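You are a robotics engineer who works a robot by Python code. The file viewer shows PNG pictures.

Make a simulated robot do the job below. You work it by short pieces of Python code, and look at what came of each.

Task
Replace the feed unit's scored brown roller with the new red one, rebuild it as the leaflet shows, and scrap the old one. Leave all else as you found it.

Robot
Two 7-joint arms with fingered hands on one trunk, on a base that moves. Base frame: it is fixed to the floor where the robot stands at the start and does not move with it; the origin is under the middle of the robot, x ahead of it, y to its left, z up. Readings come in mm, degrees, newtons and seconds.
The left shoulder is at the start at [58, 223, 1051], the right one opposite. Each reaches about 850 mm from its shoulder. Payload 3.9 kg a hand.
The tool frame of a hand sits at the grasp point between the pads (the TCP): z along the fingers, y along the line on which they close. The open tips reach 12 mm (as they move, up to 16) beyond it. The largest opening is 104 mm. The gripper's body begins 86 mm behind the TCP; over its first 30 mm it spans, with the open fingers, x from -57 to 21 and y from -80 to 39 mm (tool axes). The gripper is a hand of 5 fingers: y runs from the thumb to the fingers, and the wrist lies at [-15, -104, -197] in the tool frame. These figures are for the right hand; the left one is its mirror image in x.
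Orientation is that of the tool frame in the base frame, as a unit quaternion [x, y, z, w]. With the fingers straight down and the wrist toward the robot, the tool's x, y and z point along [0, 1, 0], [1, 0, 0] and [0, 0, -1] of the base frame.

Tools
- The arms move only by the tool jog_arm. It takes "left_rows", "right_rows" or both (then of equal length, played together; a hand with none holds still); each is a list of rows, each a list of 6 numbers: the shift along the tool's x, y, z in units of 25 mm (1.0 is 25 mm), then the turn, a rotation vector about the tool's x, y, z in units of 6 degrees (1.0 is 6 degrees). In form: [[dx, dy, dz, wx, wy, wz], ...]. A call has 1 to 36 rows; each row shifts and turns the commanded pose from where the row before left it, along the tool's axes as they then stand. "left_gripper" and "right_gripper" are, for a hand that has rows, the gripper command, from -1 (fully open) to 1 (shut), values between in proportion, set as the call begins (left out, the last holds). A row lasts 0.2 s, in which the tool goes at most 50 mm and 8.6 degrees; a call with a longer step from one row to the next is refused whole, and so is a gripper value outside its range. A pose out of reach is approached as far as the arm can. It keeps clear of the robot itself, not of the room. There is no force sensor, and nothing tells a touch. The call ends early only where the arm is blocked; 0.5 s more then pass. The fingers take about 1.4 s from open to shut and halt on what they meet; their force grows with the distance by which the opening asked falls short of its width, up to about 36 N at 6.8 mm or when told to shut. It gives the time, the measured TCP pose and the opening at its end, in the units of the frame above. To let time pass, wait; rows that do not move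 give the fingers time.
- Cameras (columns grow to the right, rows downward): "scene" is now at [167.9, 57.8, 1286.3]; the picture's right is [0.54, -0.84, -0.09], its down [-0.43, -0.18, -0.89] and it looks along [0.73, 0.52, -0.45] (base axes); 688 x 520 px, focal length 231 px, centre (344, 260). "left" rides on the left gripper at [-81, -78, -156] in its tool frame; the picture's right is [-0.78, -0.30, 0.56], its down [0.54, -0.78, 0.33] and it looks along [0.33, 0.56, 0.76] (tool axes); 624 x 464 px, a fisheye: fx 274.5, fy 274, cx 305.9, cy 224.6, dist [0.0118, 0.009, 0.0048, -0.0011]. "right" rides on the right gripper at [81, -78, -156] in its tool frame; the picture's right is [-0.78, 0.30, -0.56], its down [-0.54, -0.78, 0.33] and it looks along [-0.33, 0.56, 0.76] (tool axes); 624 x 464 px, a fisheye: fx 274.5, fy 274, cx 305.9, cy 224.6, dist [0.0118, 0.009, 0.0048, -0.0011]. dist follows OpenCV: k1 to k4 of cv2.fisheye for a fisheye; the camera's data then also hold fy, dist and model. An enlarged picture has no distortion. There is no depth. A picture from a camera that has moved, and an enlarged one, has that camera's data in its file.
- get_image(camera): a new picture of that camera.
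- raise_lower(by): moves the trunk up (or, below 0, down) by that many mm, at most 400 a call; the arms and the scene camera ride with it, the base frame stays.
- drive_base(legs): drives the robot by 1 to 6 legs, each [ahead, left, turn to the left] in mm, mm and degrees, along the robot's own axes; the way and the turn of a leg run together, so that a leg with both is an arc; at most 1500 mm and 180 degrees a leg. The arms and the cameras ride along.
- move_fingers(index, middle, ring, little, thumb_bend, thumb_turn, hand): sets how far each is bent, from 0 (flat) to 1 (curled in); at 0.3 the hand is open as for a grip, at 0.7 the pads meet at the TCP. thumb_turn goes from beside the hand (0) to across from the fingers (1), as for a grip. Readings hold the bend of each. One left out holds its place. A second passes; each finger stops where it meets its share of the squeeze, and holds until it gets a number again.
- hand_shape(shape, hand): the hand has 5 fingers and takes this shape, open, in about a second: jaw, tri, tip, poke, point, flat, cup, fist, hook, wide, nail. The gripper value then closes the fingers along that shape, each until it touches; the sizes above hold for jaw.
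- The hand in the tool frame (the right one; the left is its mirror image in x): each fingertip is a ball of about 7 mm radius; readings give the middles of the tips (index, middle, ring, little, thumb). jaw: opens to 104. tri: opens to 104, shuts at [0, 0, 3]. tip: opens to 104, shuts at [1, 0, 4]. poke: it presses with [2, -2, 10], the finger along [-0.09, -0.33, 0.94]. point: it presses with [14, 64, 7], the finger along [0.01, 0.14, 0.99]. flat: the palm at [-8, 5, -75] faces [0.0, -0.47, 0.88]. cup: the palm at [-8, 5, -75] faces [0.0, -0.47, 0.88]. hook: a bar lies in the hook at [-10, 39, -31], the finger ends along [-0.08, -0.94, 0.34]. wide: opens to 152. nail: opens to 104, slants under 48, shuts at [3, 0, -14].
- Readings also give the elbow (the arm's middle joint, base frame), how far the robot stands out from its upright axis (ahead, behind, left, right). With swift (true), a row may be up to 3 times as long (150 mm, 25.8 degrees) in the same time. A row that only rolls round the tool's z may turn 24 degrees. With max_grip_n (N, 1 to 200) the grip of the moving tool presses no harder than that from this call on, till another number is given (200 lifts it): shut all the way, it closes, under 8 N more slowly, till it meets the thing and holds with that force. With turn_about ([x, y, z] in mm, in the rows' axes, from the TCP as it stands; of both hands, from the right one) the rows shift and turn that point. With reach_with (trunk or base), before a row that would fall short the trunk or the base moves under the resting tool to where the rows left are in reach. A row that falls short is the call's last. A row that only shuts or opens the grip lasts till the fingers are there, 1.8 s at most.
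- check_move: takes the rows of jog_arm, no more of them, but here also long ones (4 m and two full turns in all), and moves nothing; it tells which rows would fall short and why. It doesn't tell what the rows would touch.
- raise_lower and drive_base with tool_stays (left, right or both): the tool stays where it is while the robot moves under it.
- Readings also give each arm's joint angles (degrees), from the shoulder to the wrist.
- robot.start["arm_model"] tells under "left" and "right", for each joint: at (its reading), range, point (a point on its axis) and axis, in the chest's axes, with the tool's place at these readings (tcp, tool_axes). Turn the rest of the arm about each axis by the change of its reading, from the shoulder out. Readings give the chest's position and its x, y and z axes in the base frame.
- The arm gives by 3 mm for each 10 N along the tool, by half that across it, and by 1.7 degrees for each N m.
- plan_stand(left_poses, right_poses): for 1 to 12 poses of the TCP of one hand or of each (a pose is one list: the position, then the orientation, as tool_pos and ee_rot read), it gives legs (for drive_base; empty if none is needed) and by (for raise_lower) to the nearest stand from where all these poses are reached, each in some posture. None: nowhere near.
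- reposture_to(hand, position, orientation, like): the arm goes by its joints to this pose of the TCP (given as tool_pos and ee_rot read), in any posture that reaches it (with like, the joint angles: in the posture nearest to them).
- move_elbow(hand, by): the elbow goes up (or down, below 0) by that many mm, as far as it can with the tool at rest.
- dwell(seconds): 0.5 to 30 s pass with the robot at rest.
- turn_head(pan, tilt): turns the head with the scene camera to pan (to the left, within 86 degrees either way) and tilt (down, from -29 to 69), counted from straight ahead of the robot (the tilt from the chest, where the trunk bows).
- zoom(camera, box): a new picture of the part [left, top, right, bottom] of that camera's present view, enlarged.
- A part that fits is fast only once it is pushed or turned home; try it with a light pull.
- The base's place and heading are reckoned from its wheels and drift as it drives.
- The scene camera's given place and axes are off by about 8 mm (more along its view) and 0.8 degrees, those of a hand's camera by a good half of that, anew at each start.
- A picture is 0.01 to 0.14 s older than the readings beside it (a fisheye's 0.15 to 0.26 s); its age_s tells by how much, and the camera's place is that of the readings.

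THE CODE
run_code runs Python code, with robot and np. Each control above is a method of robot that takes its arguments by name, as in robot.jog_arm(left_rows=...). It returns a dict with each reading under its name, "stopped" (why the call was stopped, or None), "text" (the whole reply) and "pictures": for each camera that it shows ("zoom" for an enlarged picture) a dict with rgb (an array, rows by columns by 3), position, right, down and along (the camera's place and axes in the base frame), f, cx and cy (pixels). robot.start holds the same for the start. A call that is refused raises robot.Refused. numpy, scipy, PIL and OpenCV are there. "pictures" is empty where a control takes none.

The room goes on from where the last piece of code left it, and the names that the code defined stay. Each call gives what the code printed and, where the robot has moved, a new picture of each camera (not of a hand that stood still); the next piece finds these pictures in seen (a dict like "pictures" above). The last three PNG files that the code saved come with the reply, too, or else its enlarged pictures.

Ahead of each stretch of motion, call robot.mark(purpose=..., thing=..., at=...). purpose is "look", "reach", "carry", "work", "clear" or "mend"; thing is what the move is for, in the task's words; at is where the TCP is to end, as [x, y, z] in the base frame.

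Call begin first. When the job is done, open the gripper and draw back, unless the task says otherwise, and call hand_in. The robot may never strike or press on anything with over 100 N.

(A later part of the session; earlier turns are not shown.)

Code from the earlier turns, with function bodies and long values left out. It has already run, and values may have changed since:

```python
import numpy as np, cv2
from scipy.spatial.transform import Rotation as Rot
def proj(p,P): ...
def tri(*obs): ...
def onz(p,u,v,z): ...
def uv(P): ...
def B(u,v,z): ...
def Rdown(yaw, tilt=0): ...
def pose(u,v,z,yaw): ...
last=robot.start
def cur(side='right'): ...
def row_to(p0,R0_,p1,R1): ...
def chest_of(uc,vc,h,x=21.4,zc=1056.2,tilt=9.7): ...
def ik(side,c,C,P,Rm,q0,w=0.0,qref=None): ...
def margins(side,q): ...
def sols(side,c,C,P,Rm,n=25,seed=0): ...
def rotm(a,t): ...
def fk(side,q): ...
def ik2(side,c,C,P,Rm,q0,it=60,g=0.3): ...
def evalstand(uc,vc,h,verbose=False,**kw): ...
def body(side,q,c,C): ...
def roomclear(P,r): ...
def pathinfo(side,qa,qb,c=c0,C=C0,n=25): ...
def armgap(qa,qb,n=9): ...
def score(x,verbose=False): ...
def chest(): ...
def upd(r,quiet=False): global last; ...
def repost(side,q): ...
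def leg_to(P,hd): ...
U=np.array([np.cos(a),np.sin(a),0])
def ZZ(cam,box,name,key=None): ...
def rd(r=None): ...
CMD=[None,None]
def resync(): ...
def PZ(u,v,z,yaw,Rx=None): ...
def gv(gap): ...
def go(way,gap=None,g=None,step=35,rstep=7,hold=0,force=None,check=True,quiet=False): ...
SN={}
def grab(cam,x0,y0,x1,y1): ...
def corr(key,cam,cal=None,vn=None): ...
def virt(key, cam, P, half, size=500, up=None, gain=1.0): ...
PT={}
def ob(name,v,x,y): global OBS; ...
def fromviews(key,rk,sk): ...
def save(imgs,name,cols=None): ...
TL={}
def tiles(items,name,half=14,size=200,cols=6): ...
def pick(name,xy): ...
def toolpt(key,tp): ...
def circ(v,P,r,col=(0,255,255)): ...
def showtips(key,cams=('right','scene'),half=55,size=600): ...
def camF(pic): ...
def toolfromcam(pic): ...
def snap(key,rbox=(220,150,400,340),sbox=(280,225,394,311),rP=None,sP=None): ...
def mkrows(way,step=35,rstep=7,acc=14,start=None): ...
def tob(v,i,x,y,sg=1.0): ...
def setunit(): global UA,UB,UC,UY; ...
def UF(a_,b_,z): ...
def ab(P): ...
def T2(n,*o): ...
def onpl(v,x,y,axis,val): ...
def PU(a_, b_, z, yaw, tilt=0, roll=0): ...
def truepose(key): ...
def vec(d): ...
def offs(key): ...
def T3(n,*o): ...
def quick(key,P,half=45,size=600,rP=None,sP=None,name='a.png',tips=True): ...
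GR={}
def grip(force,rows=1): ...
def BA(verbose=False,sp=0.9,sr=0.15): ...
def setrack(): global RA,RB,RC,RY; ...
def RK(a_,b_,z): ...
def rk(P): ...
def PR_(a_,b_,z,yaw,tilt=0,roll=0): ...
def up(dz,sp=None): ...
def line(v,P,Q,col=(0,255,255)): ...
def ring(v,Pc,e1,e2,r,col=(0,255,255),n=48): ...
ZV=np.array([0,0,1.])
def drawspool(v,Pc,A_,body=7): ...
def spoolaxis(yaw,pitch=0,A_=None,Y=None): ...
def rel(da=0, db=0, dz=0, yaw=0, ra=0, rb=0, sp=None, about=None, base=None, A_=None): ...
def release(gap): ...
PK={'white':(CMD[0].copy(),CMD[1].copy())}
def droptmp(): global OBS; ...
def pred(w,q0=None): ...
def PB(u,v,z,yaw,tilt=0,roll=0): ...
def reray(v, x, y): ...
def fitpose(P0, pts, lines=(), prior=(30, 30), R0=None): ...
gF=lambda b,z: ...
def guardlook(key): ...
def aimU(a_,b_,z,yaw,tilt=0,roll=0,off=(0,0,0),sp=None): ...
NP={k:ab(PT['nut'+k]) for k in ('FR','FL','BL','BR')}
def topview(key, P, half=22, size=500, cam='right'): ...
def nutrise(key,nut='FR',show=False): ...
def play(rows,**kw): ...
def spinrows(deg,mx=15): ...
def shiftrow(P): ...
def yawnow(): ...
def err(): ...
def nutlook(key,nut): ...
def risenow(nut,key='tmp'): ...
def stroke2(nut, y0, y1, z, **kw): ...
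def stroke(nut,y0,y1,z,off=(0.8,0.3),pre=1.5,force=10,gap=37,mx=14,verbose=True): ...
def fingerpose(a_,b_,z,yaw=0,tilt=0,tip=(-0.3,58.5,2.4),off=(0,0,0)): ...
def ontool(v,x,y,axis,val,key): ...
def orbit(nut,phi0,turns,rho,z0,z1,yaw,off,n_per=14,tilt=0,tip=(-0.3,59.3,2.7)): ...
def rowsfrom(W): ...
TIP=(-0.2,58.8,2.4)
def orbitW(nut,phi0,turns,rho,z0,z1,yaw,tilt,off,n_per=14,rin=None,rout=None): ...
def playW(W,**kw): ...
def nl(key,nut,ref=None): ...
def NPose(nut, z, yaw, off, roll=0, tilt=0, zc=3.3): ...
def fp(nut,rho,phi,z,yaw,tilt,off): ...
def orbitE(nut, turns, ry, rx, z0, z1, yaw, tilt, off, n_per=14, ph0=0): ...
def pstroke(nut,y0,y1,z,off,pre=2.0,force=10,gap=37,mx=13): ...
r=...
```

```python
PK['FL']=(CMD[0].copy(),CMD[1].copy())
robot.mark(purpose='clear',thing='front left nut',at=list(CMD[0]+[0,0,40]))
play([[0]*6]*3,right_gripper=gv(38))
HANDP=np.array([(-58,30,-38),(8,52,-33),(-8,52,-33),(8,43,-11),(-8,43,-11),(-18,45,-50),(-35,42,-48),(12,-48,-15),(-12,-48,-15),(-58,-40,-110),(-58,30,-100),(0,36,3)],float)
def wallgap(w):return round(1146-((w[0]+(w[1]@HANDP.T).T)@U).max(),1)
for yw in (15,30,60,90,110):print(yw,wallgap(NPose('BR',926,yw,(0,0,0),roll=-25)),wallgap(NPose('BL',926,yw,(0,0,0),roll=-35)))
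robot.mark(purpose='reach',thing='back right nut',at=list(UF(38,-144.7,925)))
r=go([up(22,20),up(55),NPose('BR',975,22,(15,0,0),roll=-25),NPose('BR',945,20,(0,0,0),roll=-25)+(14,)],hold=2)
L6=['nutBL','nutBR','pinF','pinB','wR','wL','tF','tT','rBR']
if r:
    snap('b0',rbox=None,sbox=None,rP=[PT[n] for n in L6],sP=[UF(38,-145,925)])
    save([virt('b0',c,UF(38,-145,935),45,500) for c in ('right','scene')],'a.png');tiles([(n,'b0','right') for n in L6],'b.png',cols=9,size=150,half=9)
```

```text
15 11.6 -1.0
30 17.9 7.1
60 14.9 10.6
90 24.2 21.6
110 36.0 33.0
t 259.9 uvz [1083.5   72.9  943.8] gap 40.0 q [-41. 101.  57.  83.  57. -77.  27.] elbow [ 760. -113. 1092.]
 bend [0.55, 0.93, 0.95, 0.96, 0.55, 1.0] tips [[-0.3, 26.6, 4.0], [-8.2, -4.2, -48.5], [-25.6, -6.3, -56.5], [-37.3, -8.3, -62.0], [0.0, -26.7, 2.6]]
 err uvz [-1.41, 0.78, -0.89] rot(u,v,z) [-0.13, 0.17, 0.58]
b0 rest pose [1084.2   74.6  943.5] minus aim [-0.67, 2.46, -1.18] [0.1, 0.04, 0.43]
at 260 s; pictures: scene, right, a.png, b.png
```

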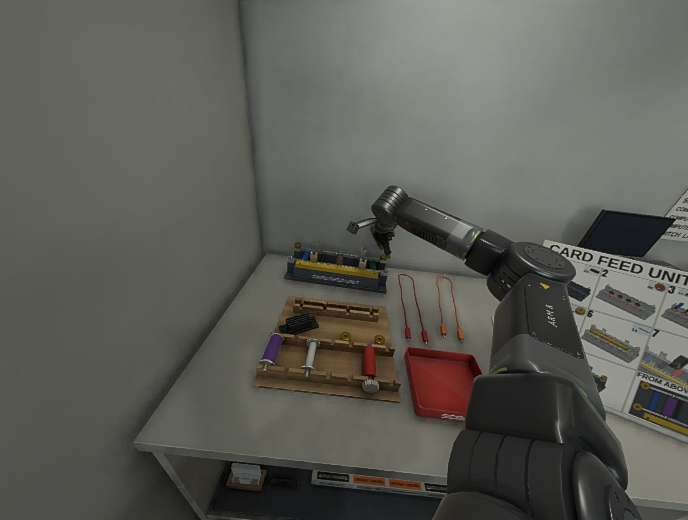

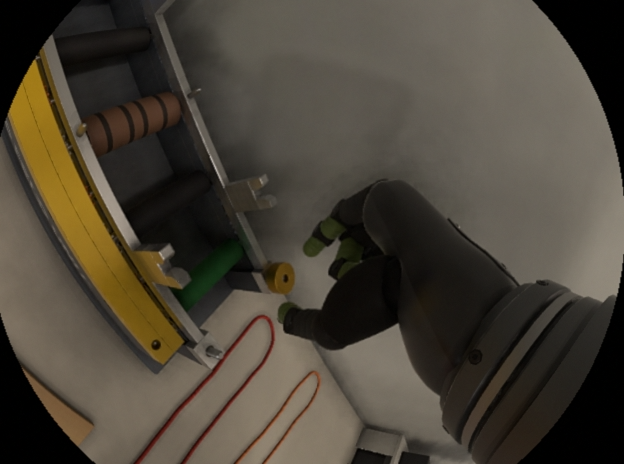

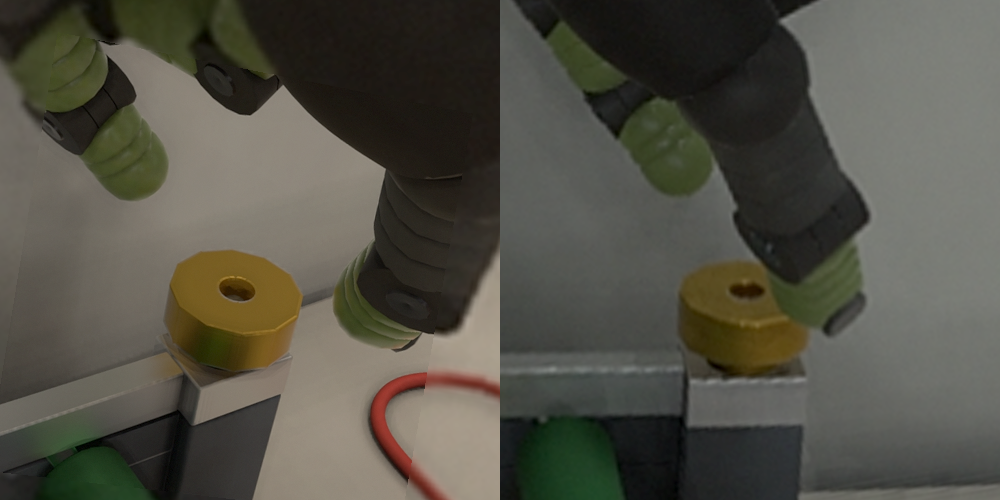

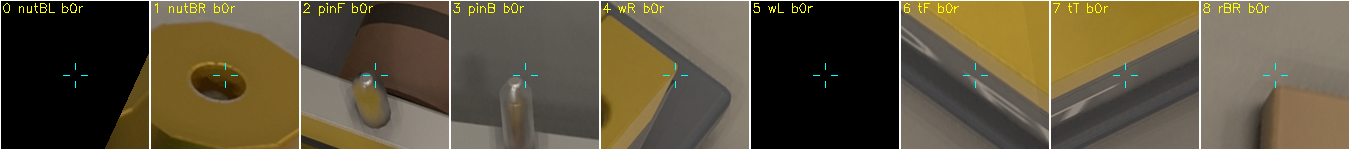

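```python
import inspect
from PIL import Image
a=robot.get_image(camera='scene')['pictures']['scene']['rgb'];b=robot.get_image(camera='right')['pictures']['right']['rgb']
Image.fromarray(a).save('s.png');Image.fromarray(b).save('r.png')
tiles([(n,'b0','right') for n in ['nutBR','pinF','pinB','rBR']],'b.png',cols=6,size=200) if False else None
print(TL['b.png'][0][2:],[t[0] for t in TL['b.png']]);print(NP);print(last['text'])
```

```text
(150, 9) ['nutBL', 'nutBR', 'pinF', 'pinB', 'wR', 'wL', 'tF', 'tT', 'rBR']
{'FR': array([ -38. , -144.7,  926.9]), 'FL': array([-37.9, 144.7, 926.9]), 'BL': array([ 37.9, 144.7, 927. ]), 'BR': array([  38. , -144.7,  927. ])}
t: 259.9
left_tool_pos: [-54.5, 283.3, 452.4]
left_ee_rot: [-0.335, 0.81, -0.454, 0.16]
left_finger_gap: 103.7
left_shape: jaw
left_bend: [0.3, 0.3, 0.3, 0.3, 0.3, 0.97]
left_fingertips: [[-5.8, 58.2, 2.9], [10.8, 59.2, 2.8], [28.6, 59.9, -0.2], [43.2, 56.6, -18.4], [0.2, -59.3, 2.5]]
left_joint angles: [-48.1, 20.4, 5.4, 102.3, 41.2, -59.7, 49.6]
left_elbow: [-188.8, 163.3, 871.3]
right_tool_pos: [974.8, 478.6, 943.8]
right_ee_rot: [0.411, 0.885, -0.093, 0.196]
right_finger_gap: 40.0
right_shape: tip
right_bend: [0.55, 0.93, 0.95, 0.96, 0.55, 1.0]
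right_fingertips: [[-0.3, 26.6, 4.0], [-8.2, -4.2, -48.5], [-25.6, -6.3, -56.5], [-37.3, -8.3, -62.0], [0.0, -26.7, 2.6]]
right_joint angles: [-41.0, 101.0, 56.9, 82.6, 57.3, -76.8, 27.2]
right_elbow: [745.8, 184.0, 1092.5]
right joints allow a turn about the tool's z of: [110.0, -80.0]
trunk travel left (down, up): [-176.0, 215.0]
robot x, y, heading: [194.7, 236.0, 71.5]
stands out: [537.0, 425.0, 401.0, 706.0]
chest position: [198.9, 251.9, 1057.4]
chest axes: [[0.3112, 0.936, -0.1644], [-0.9489, 0.3157, 0.0013], [0.0531, 0.1556, 0.9864]]
head pan, tilt: [-46.9, 24.0]
at 260 s; pictures: s.png, r.png
```

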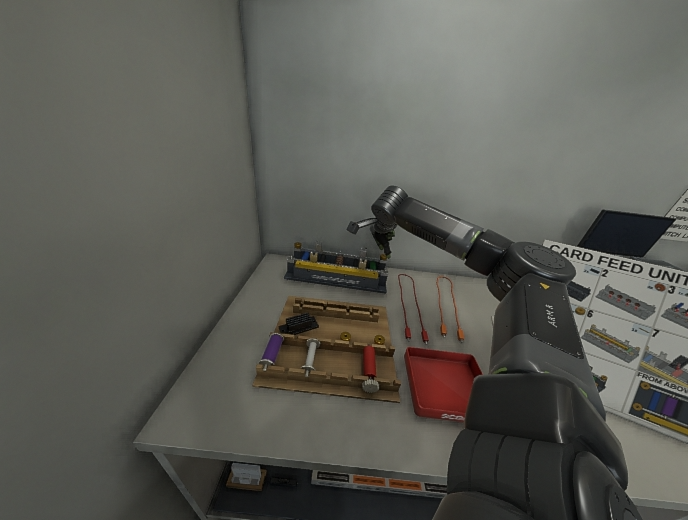

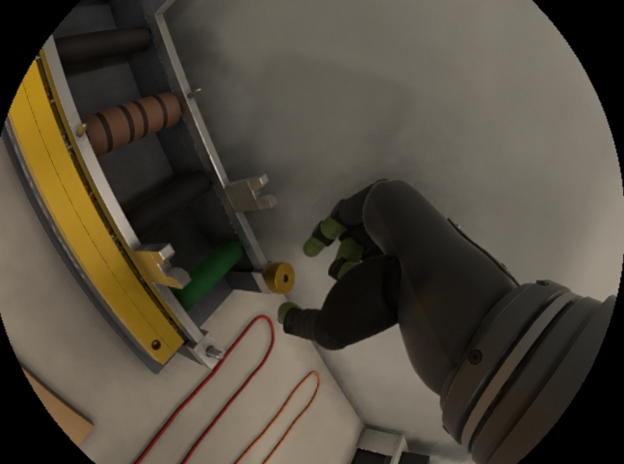

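```python
z=robot.zoom(camera='scene',box=[245,280,415,408])['pictures']['zoom'];Image.fromarray((255*(z['rgb']/255.)**0.75).astype(np.uint8)).save('s.png')
pick('b.png',[(218,81),(366,76),(515,79),(1275,88)]);BA();offs('b0')
save([virt('b0','right',PT['nutBR'],45,600),virt('b0','scene',PT['nutBR'],45,600)],'a.png')
```

```text
cost 91.2 right [2.18, 2.18, -3.62, 0.29, -0.24, 0.0] scene [-3.14, -1.13, -6.96, 0.04, -0.44, 0.73] worst [('wL', 'm1', 'r', 0.98), ('tF', 'm1', 'r', 0.58), ('rBR', 'p2', 'r', 0.52)]
unit centre [1054.4  217.2    0. ] yaw -2.73
b0 true [  37.  -141.9  943.9] true-aim [-0.48, 1.59, -0.81] rot [0.1, 0.1, 0.46]
at 260 s; pictures: s.png, a.png
```

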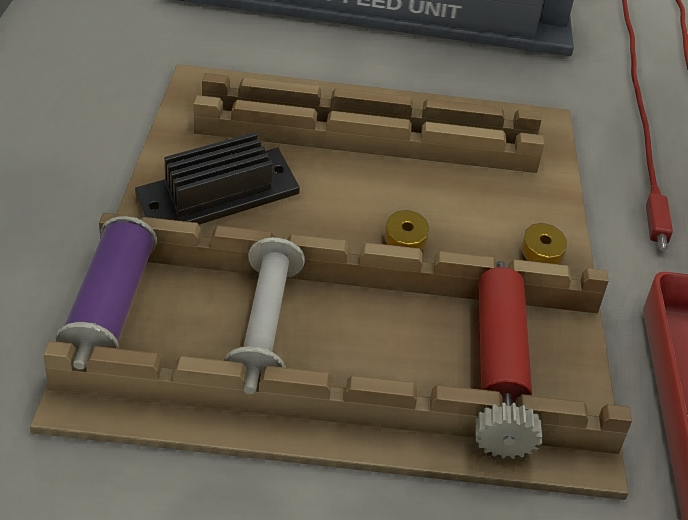

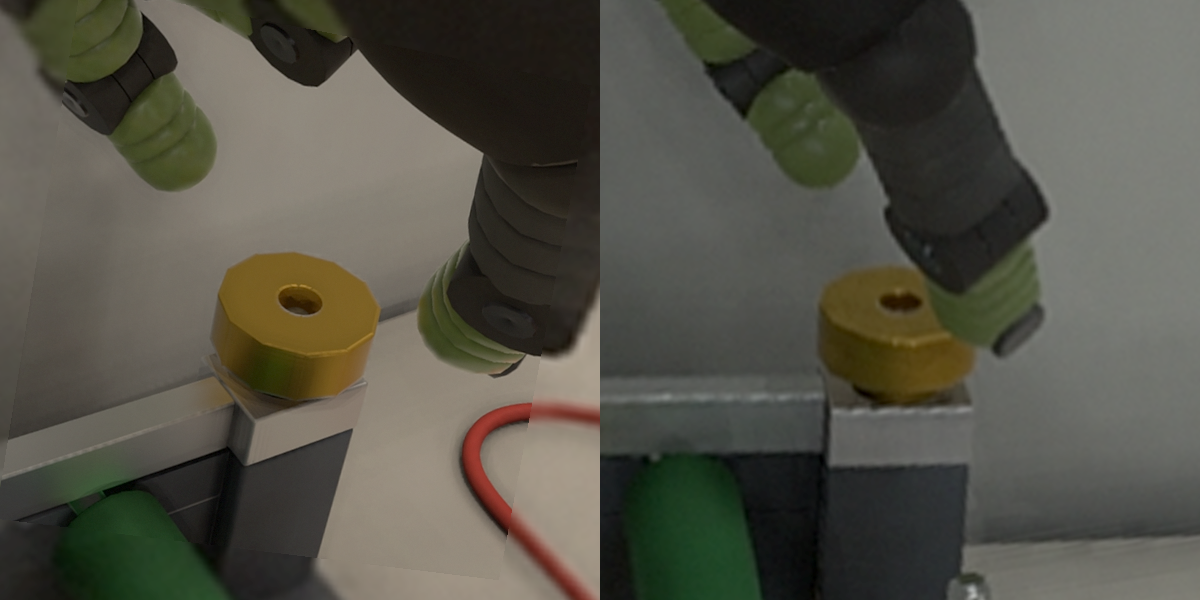

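```python
OFF=np.array([-0.5,1.3,-0.8])
def arcW(nut,y0,y1,z0,z1,off,roll,mx=8.3):
    n=int(np.ceil(abs(y1-y0)/mx+0.9));w=np.ones(n);w[0]=.6;w[-1]=.5;s=np.cumsum(w)/w.sum()
    return [NPose(nut,z0+(z1-z0)*k,y0+(y1-y0)*k,off,roll) for k in s]
for y in (15,45,80,110):
    w=NPose('BR',927,y,OFF,-25);print(y,wallgap(w));pred(w)
robot.mark(purpose='reach',thing='back right thumb nut',at=list(NPose('BR',926.5,15,OFF,-25)[0]))
go([NPose('BR',926.5,15,OFF,-25)+(10,)],gap=38)
robot.mark(purpose='work',thing='back right thumb nut',at=list(NPose('BR',927,110,OFF,-25)[0]))
grip(18);print(err())
W=arcW('BR',15,110,926.5,927,OFF,-25);print(robot.check_move(right_rows=rowsfrom(W))['text'][:200])
playW(W+[W[-1]]);rd();print(err())
nl('b1','BR','b0')
```

```text
15 11.1
pred q [-23. 111.  23.  81.  66. -68.  40.] elbow [ 757.  -98. 1145.] 0.0
45 14.3
pred q [ -9.  94.  25.  85.  68. -61.   1.] elbow [ 739. -152. 1077.] 0.0
80 19.3
pred q [ -6.  89.  29.  74.  97. -60. -55.] elbow [ 734. -161. 1050.] 0.0
110 35.5
pred q [ -32.  101.   39.   51.  137.  -72. -103.] elbow [ 755. -124. 1095.] 0.0
t 261.0 uvz [1083.7   71.4  925.8] gap 40.0 q [-43. 102.  55.  82.  56. -77.  34.] elbow [ 764. -104. 1095.]
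 bend [0.55, 0.93, 0.95, 0.96, 0.55, 1.0] tips [[-0.3, 26.6, 4.0], [-8.2, -4.2, -48.5], [-25.6, -6.3, -56.5], [-37.3, -8.3, -62.0], [0.0, -26.7, 2.6]]
 err uvz [-1.79, 0.53, -1.19] rot(u,v,z) [0.11, 0.18, 0.11]
t 262.7 uvz [1085.6   70.4  926.3] gap 21.4 q [-43. 102.  55.  82.  56. -77.  34.] elbow [ 765. -106. 1096.]
 bend [0.63, 0.97, 0.99, 0.99, 0.63, 1.0] tips [[2.2, 15.5, 3.5], [-7.3, -3.9, -52.9], [-24.9, -7.2, -61.2], [-36.1, -8.0, -66.1], [1.2, -16.4, 2.0]]
[ 0.1 -0.4 -0.7]
every row is in reach
right fingertips at the last pose, as now bent (base frame): [[966.0, 488.0, 922.0], [968.0, 463.0, 977.0], [979.0, 468.0, 992.0], [986.0, 473.0, 1001.0], [987.0, 463.0, 924.0]]
t 265.8 uvz [1084.9   70.4  925.7] gap 20.7 q [ -40.   99.   52.   51.  132.  -74. -103.] elbow [ 757. -122. 1083.]
 bend [0.63, 1.0, 1.0, 1.0, 0.63, 1.0] tips [[1.8, 15.7, 3.7], [-7.8, -3.0, -59.0], [-25.1, -4.5, -66.0], [-37.4, -6.2, -69.5], [2.0, -16.0, 3.0]]
[ 0.3  1.3 -1.8]
b1 rest pose [1086.3   70.5  926.4] minus aim [1.81, 1.41, -1.05] [0.56, -0.27, 0.21]
at 266 s; pictures: scene, right, a.png
```

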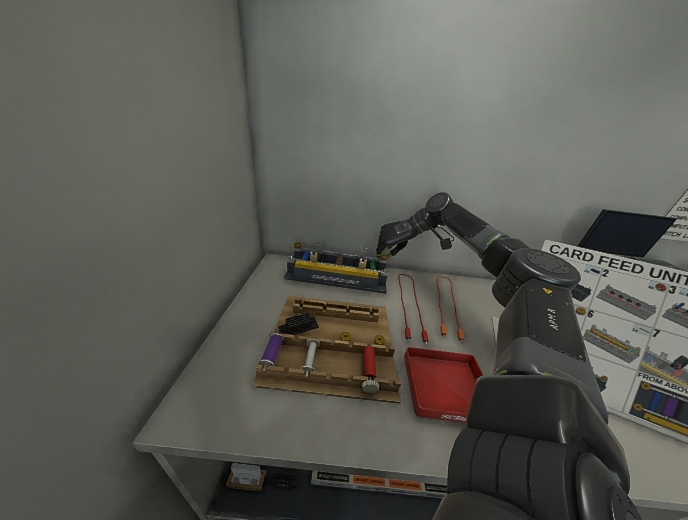

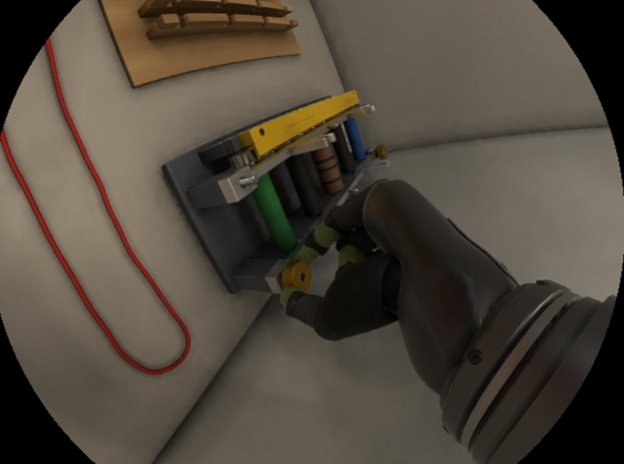

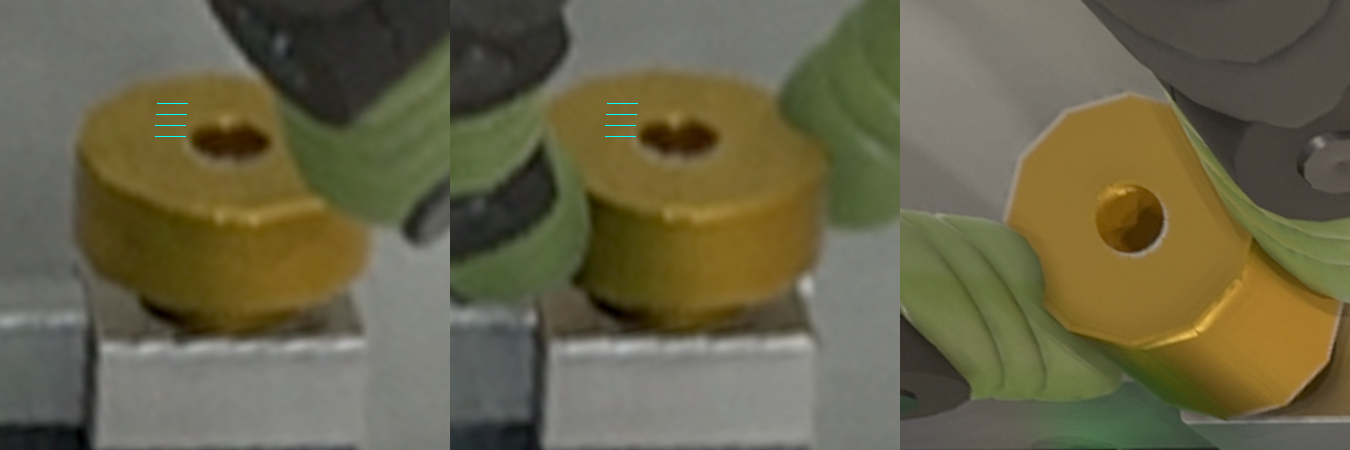

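```python
print(TIP)
w1=NPose('BR',958,100,OFF,-22);w2=fp('BR',27,35,946,35,6,OFF);w3=fp('BR',25,35,923.3,35,6,OFF)
print([wallgap(w) for w in (w1,w2,w3)]);pred(w2)
robot.mark(purpose='reach',thing='back right thumb nut',at=list(w3[0]))
r=go([up(8,6),w1+(20,),w2,w3+(14,)],gap=97,rstep=8)
print(err())
quick('b2',PT['nutBR'],45)
```

```text
(-0.2, 58.8, 2.4)
[np.float64(26.0), np.float64(21.6), np.float64(23.3)]
pred q [ -7.  97.  29.  71.  92. -73.   1.] elbow [ 740. -148. 1091.] 0.0
t 269.5 uvz [1057.6   52.5  930.4] gap 93.2 q [-25.  92.  49.  73.  87. -74.   1.] elbow [ 743. -151. 1066.]
 bend [0.33, 0.93, 0.95, 0.96, 0.35, 0.98] tips [[0.5, 53.8, 4.3], [-8.9, -4.3, -48.6], [-25.0, -6.6, -55.5], [-36.3, -8.0, -62.0], [-0.1, -55.7, 2.3]]
 err uvz [-0.01, 0.56, -2.23] rot(u,v,z) [0.08, 0.12, 0.33]
[-0.   0.6 -2.2]
b2 rest pose [1058.3   53.4  931.9] minus aim [0.62, 1.51, -0.76] [0.04, 0.05, 0.13]
at 270 s; pictures: scene, right, a.png
```

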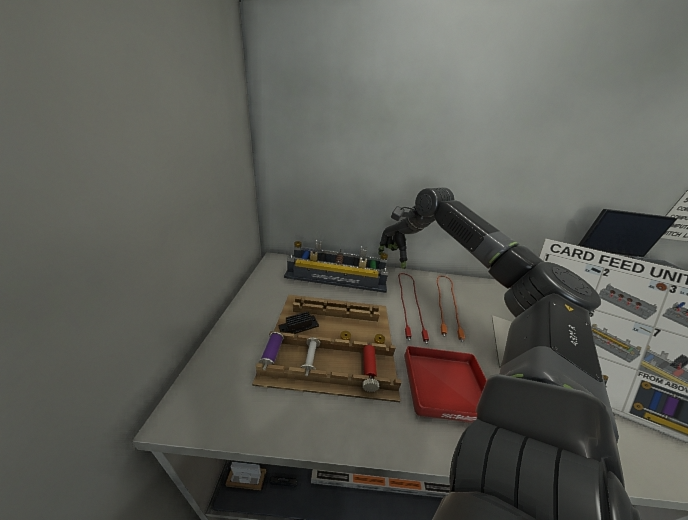

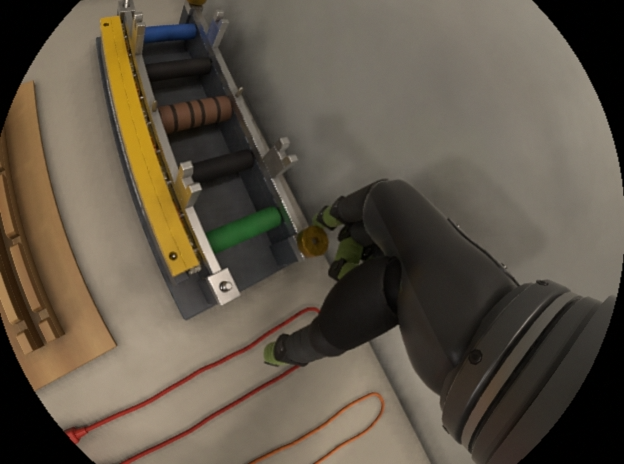

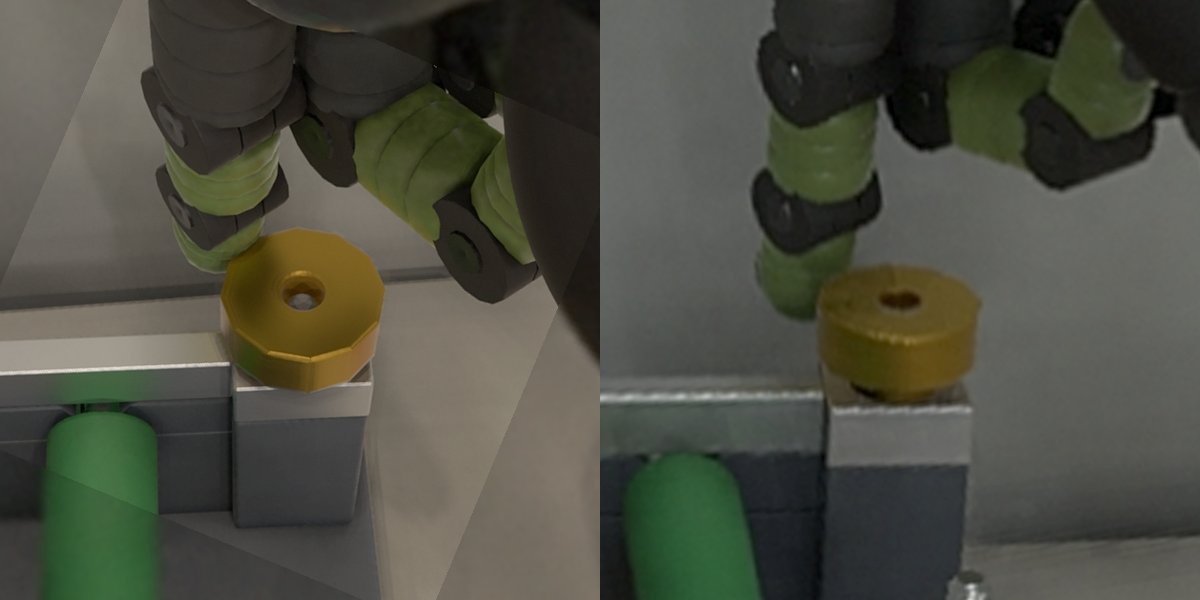

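```python
TIP=(0.3,54.0,4.0)
robot.mark(purpose='work',thing='back right thumb nut',at=list(fp('BR',14.3,35,924,35,6,OFF)[0]))
W=[fp('BR',17,35,923.5,35,6,OFF),fp('BR',14.3,35,923.5,35,6,OFF)]+orbitE('BR',3,14.3,12.0,923.5,924.6,35,6,OFF)
playW(W+[W[-1]]);rd();print(err())
nl('b3','BR','b0')
```

```text
t 279.6 uvz [1052.9   49.1  934.5] gap 95.6 q [-19.  91.  46.  74.  86. -75.   1.] elbow [ 738. -152. 1061.]
 bend [0.31, 0.93, 0.95, 0.96, 0.35, 0.98] tips [[0.4, 57.2, 2.4], [-8.9, -4.3, -48.6], [-25.0, -6.6, -55.5], [-36.3, -8.0, -62.0], [-0.1, -55.7, 2.3]]
[-0.2  0.7 -0.5]
b3 rest pose [1053.5   50.3  934.1] minus aim [0.5, 1.85, -0.91] [0.21, 0.08, 0.07]
at 280 s; pictures: scene, right, a.png
```

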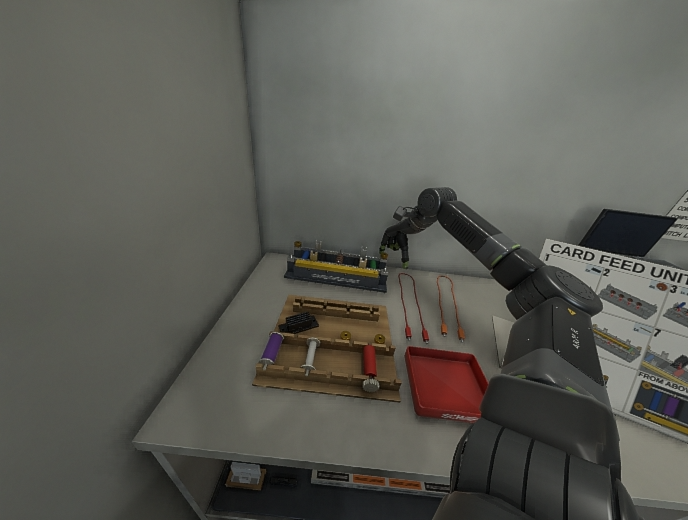

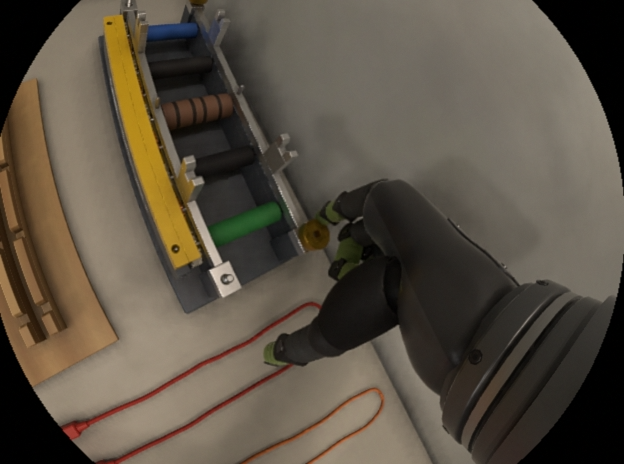

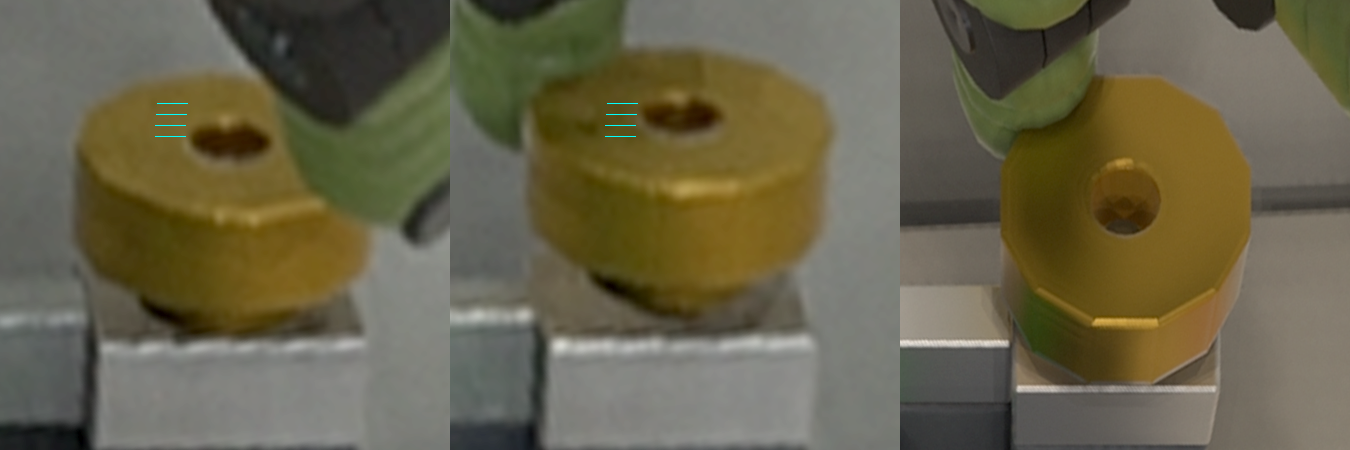

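```python
W=orbitE('BR',0.86,14.3,12.0,925.2,925.6,35,6,OFF)+[fp('BR',17,10,926.5,35,6,OFF),fp('BR',22,22,931,35,5,OFF)]
playW(W)
wp=NPose('BR',929.5,20,OFF,-25)
robot.mark(purpose='reach',thing='back right thumb nut',at=list(wp[0]))
go([fp('BR',30,30,946,33,3,OFF)+(14,),NPose('BR',950,24,OFF,-18)+(14,),wp+(10,)],gap=38,rstep=6,hold=1)
nl('b4','BR','b0')
```

```text
t 287.2 uvz [1085.5   72.   927.3] gap 39.3 q [-29. 103.  40.  83.  60. -72.  30.] elbow [ 760. -111. 1106.]
 bend [0.55, 0.93, 0.95, 0.96, 0.54, 1.0] tips [[0.3, 25.5, 3.5], [-9.3, -3.8, -47.8], [-24.9, -7.1, -54.8], [-36.4, -7.9, -61.6], [-1.0, -27.5, 2.4]]
 err uvz [0.08, 1.14, -2.69] rot(u,v,z) [-0.11, 0.15, 0.46]
b4 rest pose [1086.2   72.1  928.2] minus aim [0.79, 1.29, -1.74] [0.01, 0.07, 0.43]
at 287 s; pictures: scene, right, a.png
```

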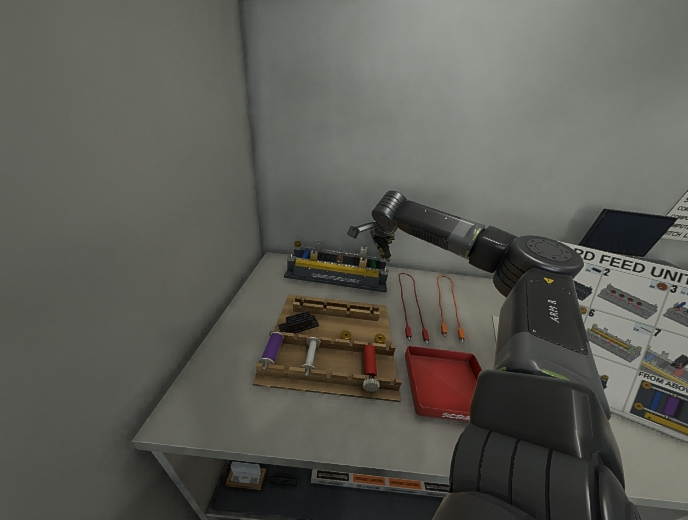

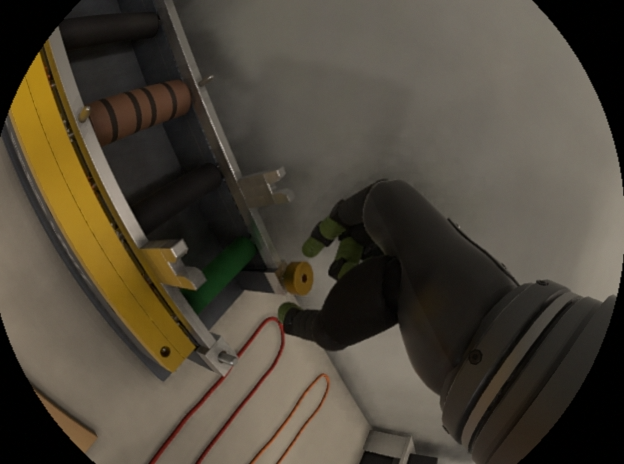

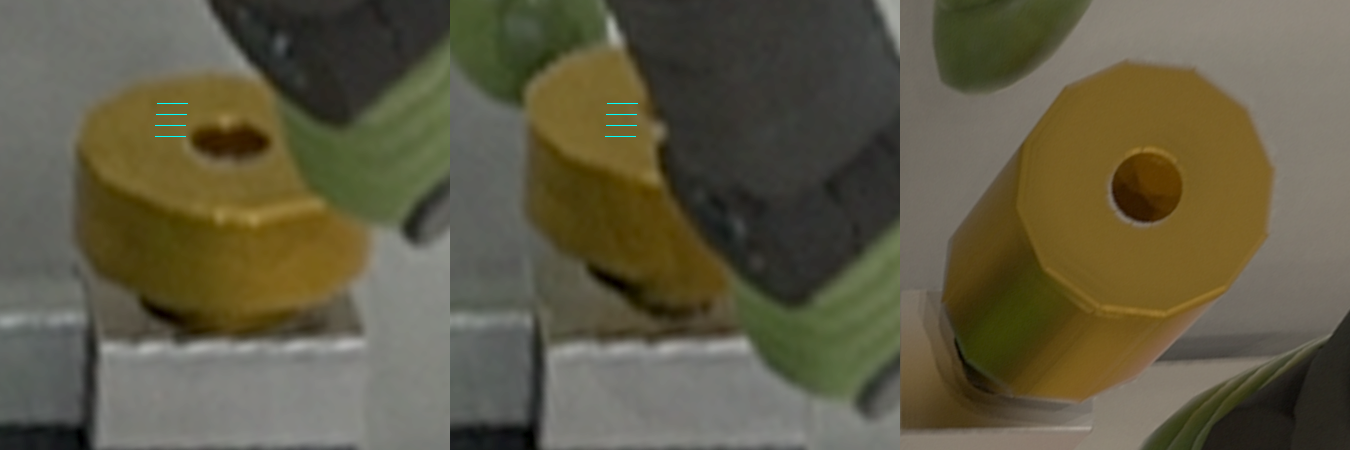

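```python
robot.mark(purpose='work',thing='back right thumb nut',at=list(NPose('BR',934,110,OFF,-25)[0]))
grip(10);print(err())
W=arcW('BR',20,110,930,932.5,OFF,-25);playW(W+[NPose('BR',934.5,110,OFF,-25)]*2);rd();print(err())
nl('b5','BR','b0')
```

```text
t 289.0 uvz [1085.8   71.5  928.6] gap 22.5 q [-29. 103.  40.  83.  60. -72.  30.] elbow [ 757. -113. 1102.]
 bend [0.63, 0.97, 0.99, 1.0, 0.61, 1.0] tips [[1.7, 16.2, 3.4], [-9.0, -4.1, -52.8], [-25.5, -7.5, -60.6], [-35.3, -7.0, -66.6], [-0.1, -18.8, 2.2]]
[ 0.4  0.7 -1.4]
t 292.1 uvz [1084.8   69.9  933.7] gap 21.6 q [ -29.  101.   38.   51.  136.  -74. -103.] elbow [ 757. -120. 1095.]
 bend [0.63, 1.0, 1.0, 1.0, 0.61, 1.0] tips [[1.7, 16.2, 3.4], [-8.6, -2.3, -58.8], [-25.1, -3.3, -66.3], [-36.3, -5.7, -71.0], [-0.1, -18.8, 2.2]]
[ 0.2  0.8 -1.3]
b5 rest pose [1085.3   69.9  931.7] minus aim [0.78, 0.84, -3.33] [0.02, 0.04, 0.13]
at 292 s; pictures: scene, right, a.png
```

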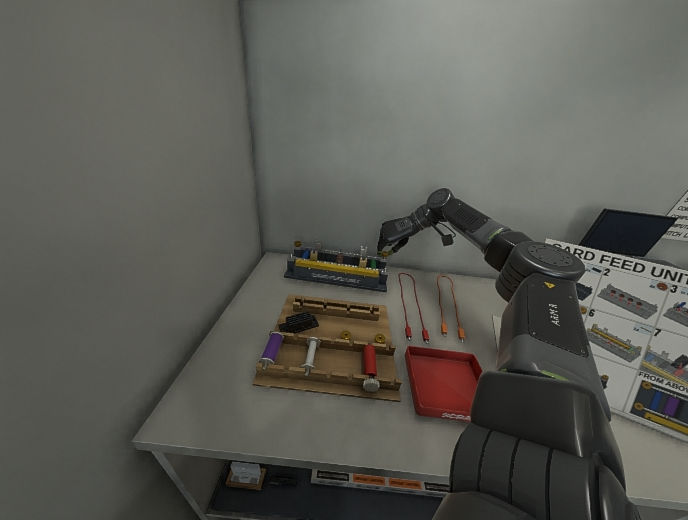

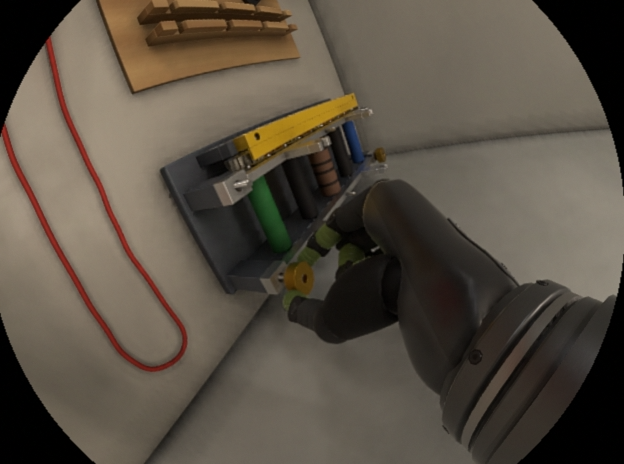

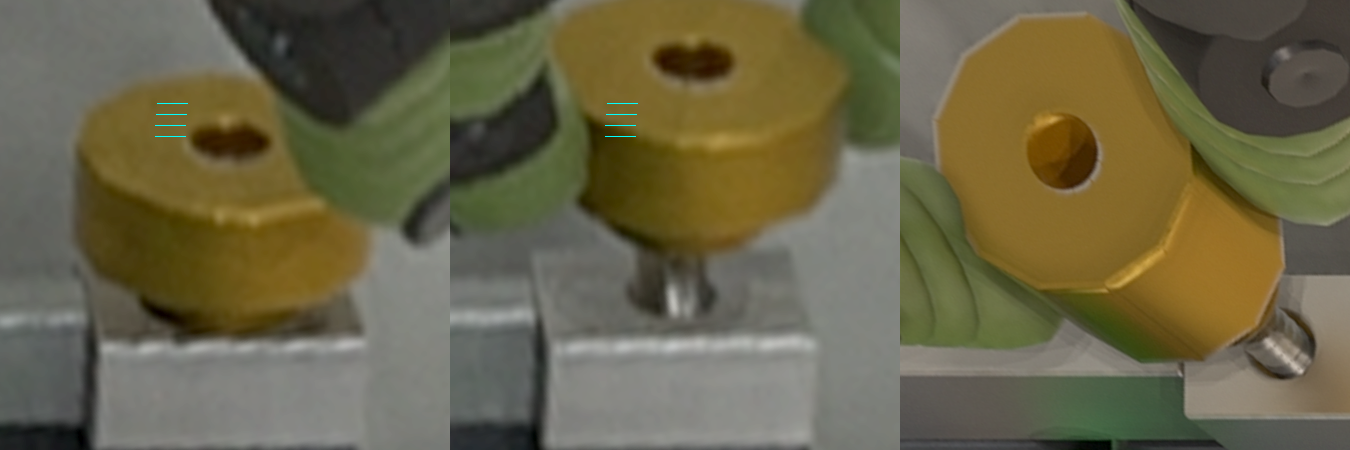

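```python
GR['BR']=NPose('BR',930,110,OFF,-25)
N=UF(38,-145.5,934.2)-CMD[0]
def parkpose(a_,b_,top,dyaw=0):
    Rz=Rot.from_rotvec(ZV*np.radians(dyaw)).as_matrix();return (RK(a_,b_,top)-Rz@N,Rz@CMD[1])
w=parkpose(108,-105,872.5);pred(w)
robot.mark(purpose='carry',thing='back right thumb nut',at=list(parkpose(108,-105,869.6)[0]))
go([up(12,5),up(28,14),parkpose(150,-110,945),parkpose(108,-105,900),w+(9,)],hold=2)
quick('b6',RK(108,-105,865),35)
```

```text
pred q [-25.  53.  63. 127.  93. -84. -58.] elbow [ 621. -209.  893.] 0.0
STOPPED stopped in row 13 (right hand): the arm was blocked; the commanded pose is now the measured one
t 296.0 uvz [849.9  96.2 930.9] gap 21.6 q [-19.  62.  67. 120.  98. -90. -57.] elbow [ 662. -194.  924.]
 bend [0.63, 1.0, 1.0, 1.0, 0.61, 1.0] tips [[1.7, 16.2, 3.4], [-8.6, -2.3, -58.8], [-25.1, -3.3, -66.3], [-36.3, -5.7, -71.0], [1.7, -17.9, 2.6]]
 err uvz [26.17, -5.56, 57.61] rot(u,v,z) [-0.38, -0.87, 0.36]
t: 296.0
left_tool_pos: [-54.5, 283.3, 452.4]
left_ee_rot: [-0.336, 0.81, -0.454, 0.16]
left_finger_gap: 103.7
left_shape: jaw
left_bend: [0.3, 0.3, 0.3, 0.3, 0.3, 0.97]
left_fingertips: [[-5.8, 58.2, 2.9], [10.8, 59.2, 2.8], [28.6, 59.9, -0.2], [43.2, 56.6, -18.4], [0.2, -59.3, 2.5]]
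left_joint angles: [-48.4, 20.5, 5.7, 103.1, 41.1, -60.0, 49.9]
left_elbow: [-192.2, 162.2, 872.0]
right_tool_pos: [749.8, 411.5, 930.9]
right_ee_rot: [-0.334, 0.916, 0.071, 0.211]
right_finger_gap: 21.6
right_shape: tip
right_bend: [0.63, 1.0, 1.0, 1.0, 0.61, 1.0]
right_fingertips: [[1.7, 16.2, 3.4], [-8.6, -2.3, -58.8], [-25.1, -3.3, -66.3], [-36.3, -5.7, -71.0], [1.7, -17.9, 2.6]]
right_joint angles: [-19.3, 61.6, 66.7, 119.7, 98.0, -89.9, -56.7]
right_elbow: [685.7, 71.4, 923.8]
right joints allow a turn about the tool's z of: [70.0, -160.0]
trunk travel left (down, up): [-173.0, 219.0]
robot x, y, heading: [194.6, 236.0, 71.5]
stands out: [376.0, 427.0, 402.0, 587.0]
chest position: [199.6, 253.6, 1054.4]
chest axes: [[0.3112, 0.9354, -0.1682], [-0.9488, 0.3158, 0.001], [0.054, 0.1593, 0.9858]]
head pan, tilt: [-46.9, 24.0]
stopped in row 13 (right hand): the arm was blocked; the commanded pose is now the measured one
b6 rest pose [850.8  96.9 931. ] minus aim [27.08, -4.82, 57.7] [-0.24, -0.61, 0.02]
at 296 s; pictures: scene, right, a.png
```

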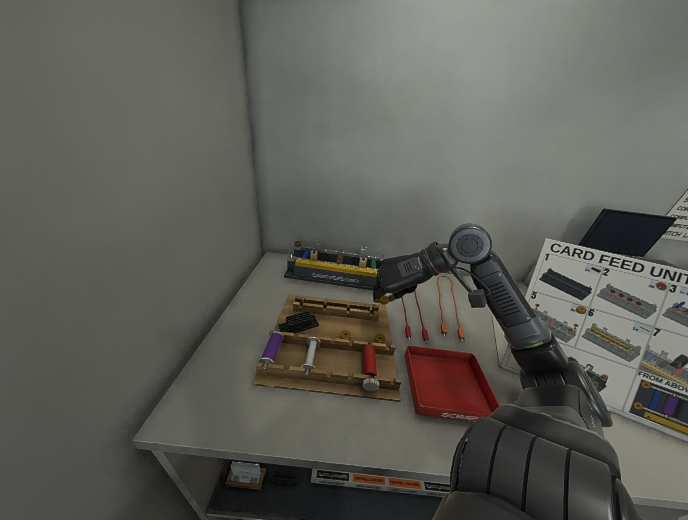

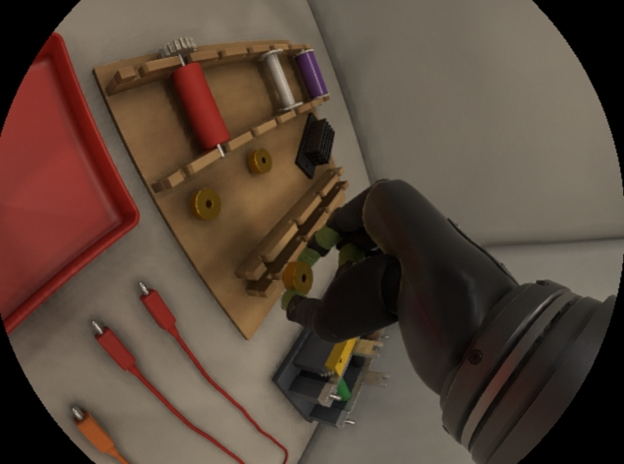

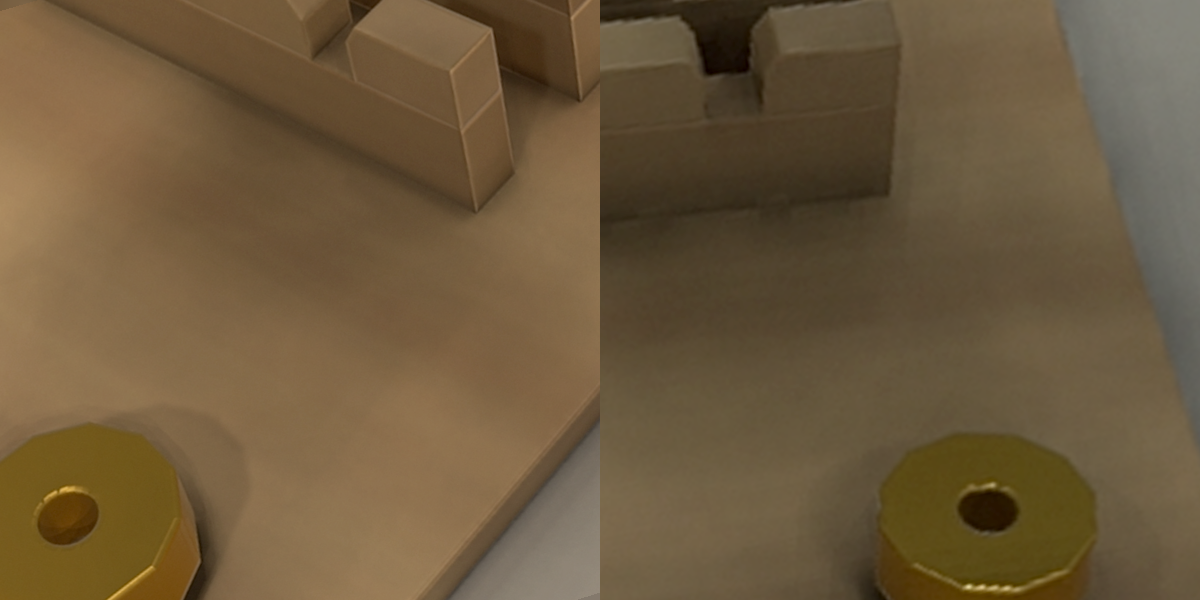

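```python
am=robot.start['arm_model']['right'];print(am)
c,C=chest();print([uv(C@p+c).round() for p in fk('right',last['right_joint angles'])[2]])
A=SN['b5']['scene']['full']['rgb'];Bq=SN['b6']['scene']['full']['rgb'];A0_=SN['b0']['scene']['full']['rgb']
save([cv2.resize(x[220:460,390:688],None,fx=2,fy=2) for x in (A,Bq)],'a.png')
```

```text
{'at': [127.06, 13.52, -84.82, 107.91, -97.97, 95.56, -86.43], 'range': [[-66.0, 170.0], [-23.0, 147.0], [-147.0, 147.0], [2.0, 144.0], [-164.0, 164.0], [-115.0, 115.0], [-172.0, 172.0]], 'point': [[37.7, -154.9, 0.2], [37.7, -224.4, 0.1], [113.8, -247.4, 57.8], [294.1, -281.8, 196.8], [298.6, -184.2, 211.5], [275.2, 20.0, 216.2], [315.2, 20.1, 178.5]], 'axis': [[0.0002, -1.0, -0.0012], [0.6044, 0.0011, -0.7967], [0.7746, -0.2344, 0.5874], [-0.6188, -0.089, 0.7805], [-0.1139, 0.9932, 0.0229], [-0.684, -0.0616, -0.7269], [0.7282, 0.0018, -0.6853]], 'slides': [False, False, False, False, False, False, False], 'tcp': [411.5, 35.5, 39.5], 'tool_axes': [[-0.0009, 1.0, 0.0016], [0.9856, 0.0006, 0.1691], [0.1691, 0.0018, -0.9856]]}
[array([ 423.,   86., 1048.]), array([ 475.,   41., 1048.]), array([ 526.,  -33., 1007.]), array([ 661., -199.,  921.]), array([ 721., -150.,  982.]), array([ 814.,  -25., 1117.]), array([ 822.,   12., 1077.])]
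at 296 s; pictures: a.png
```

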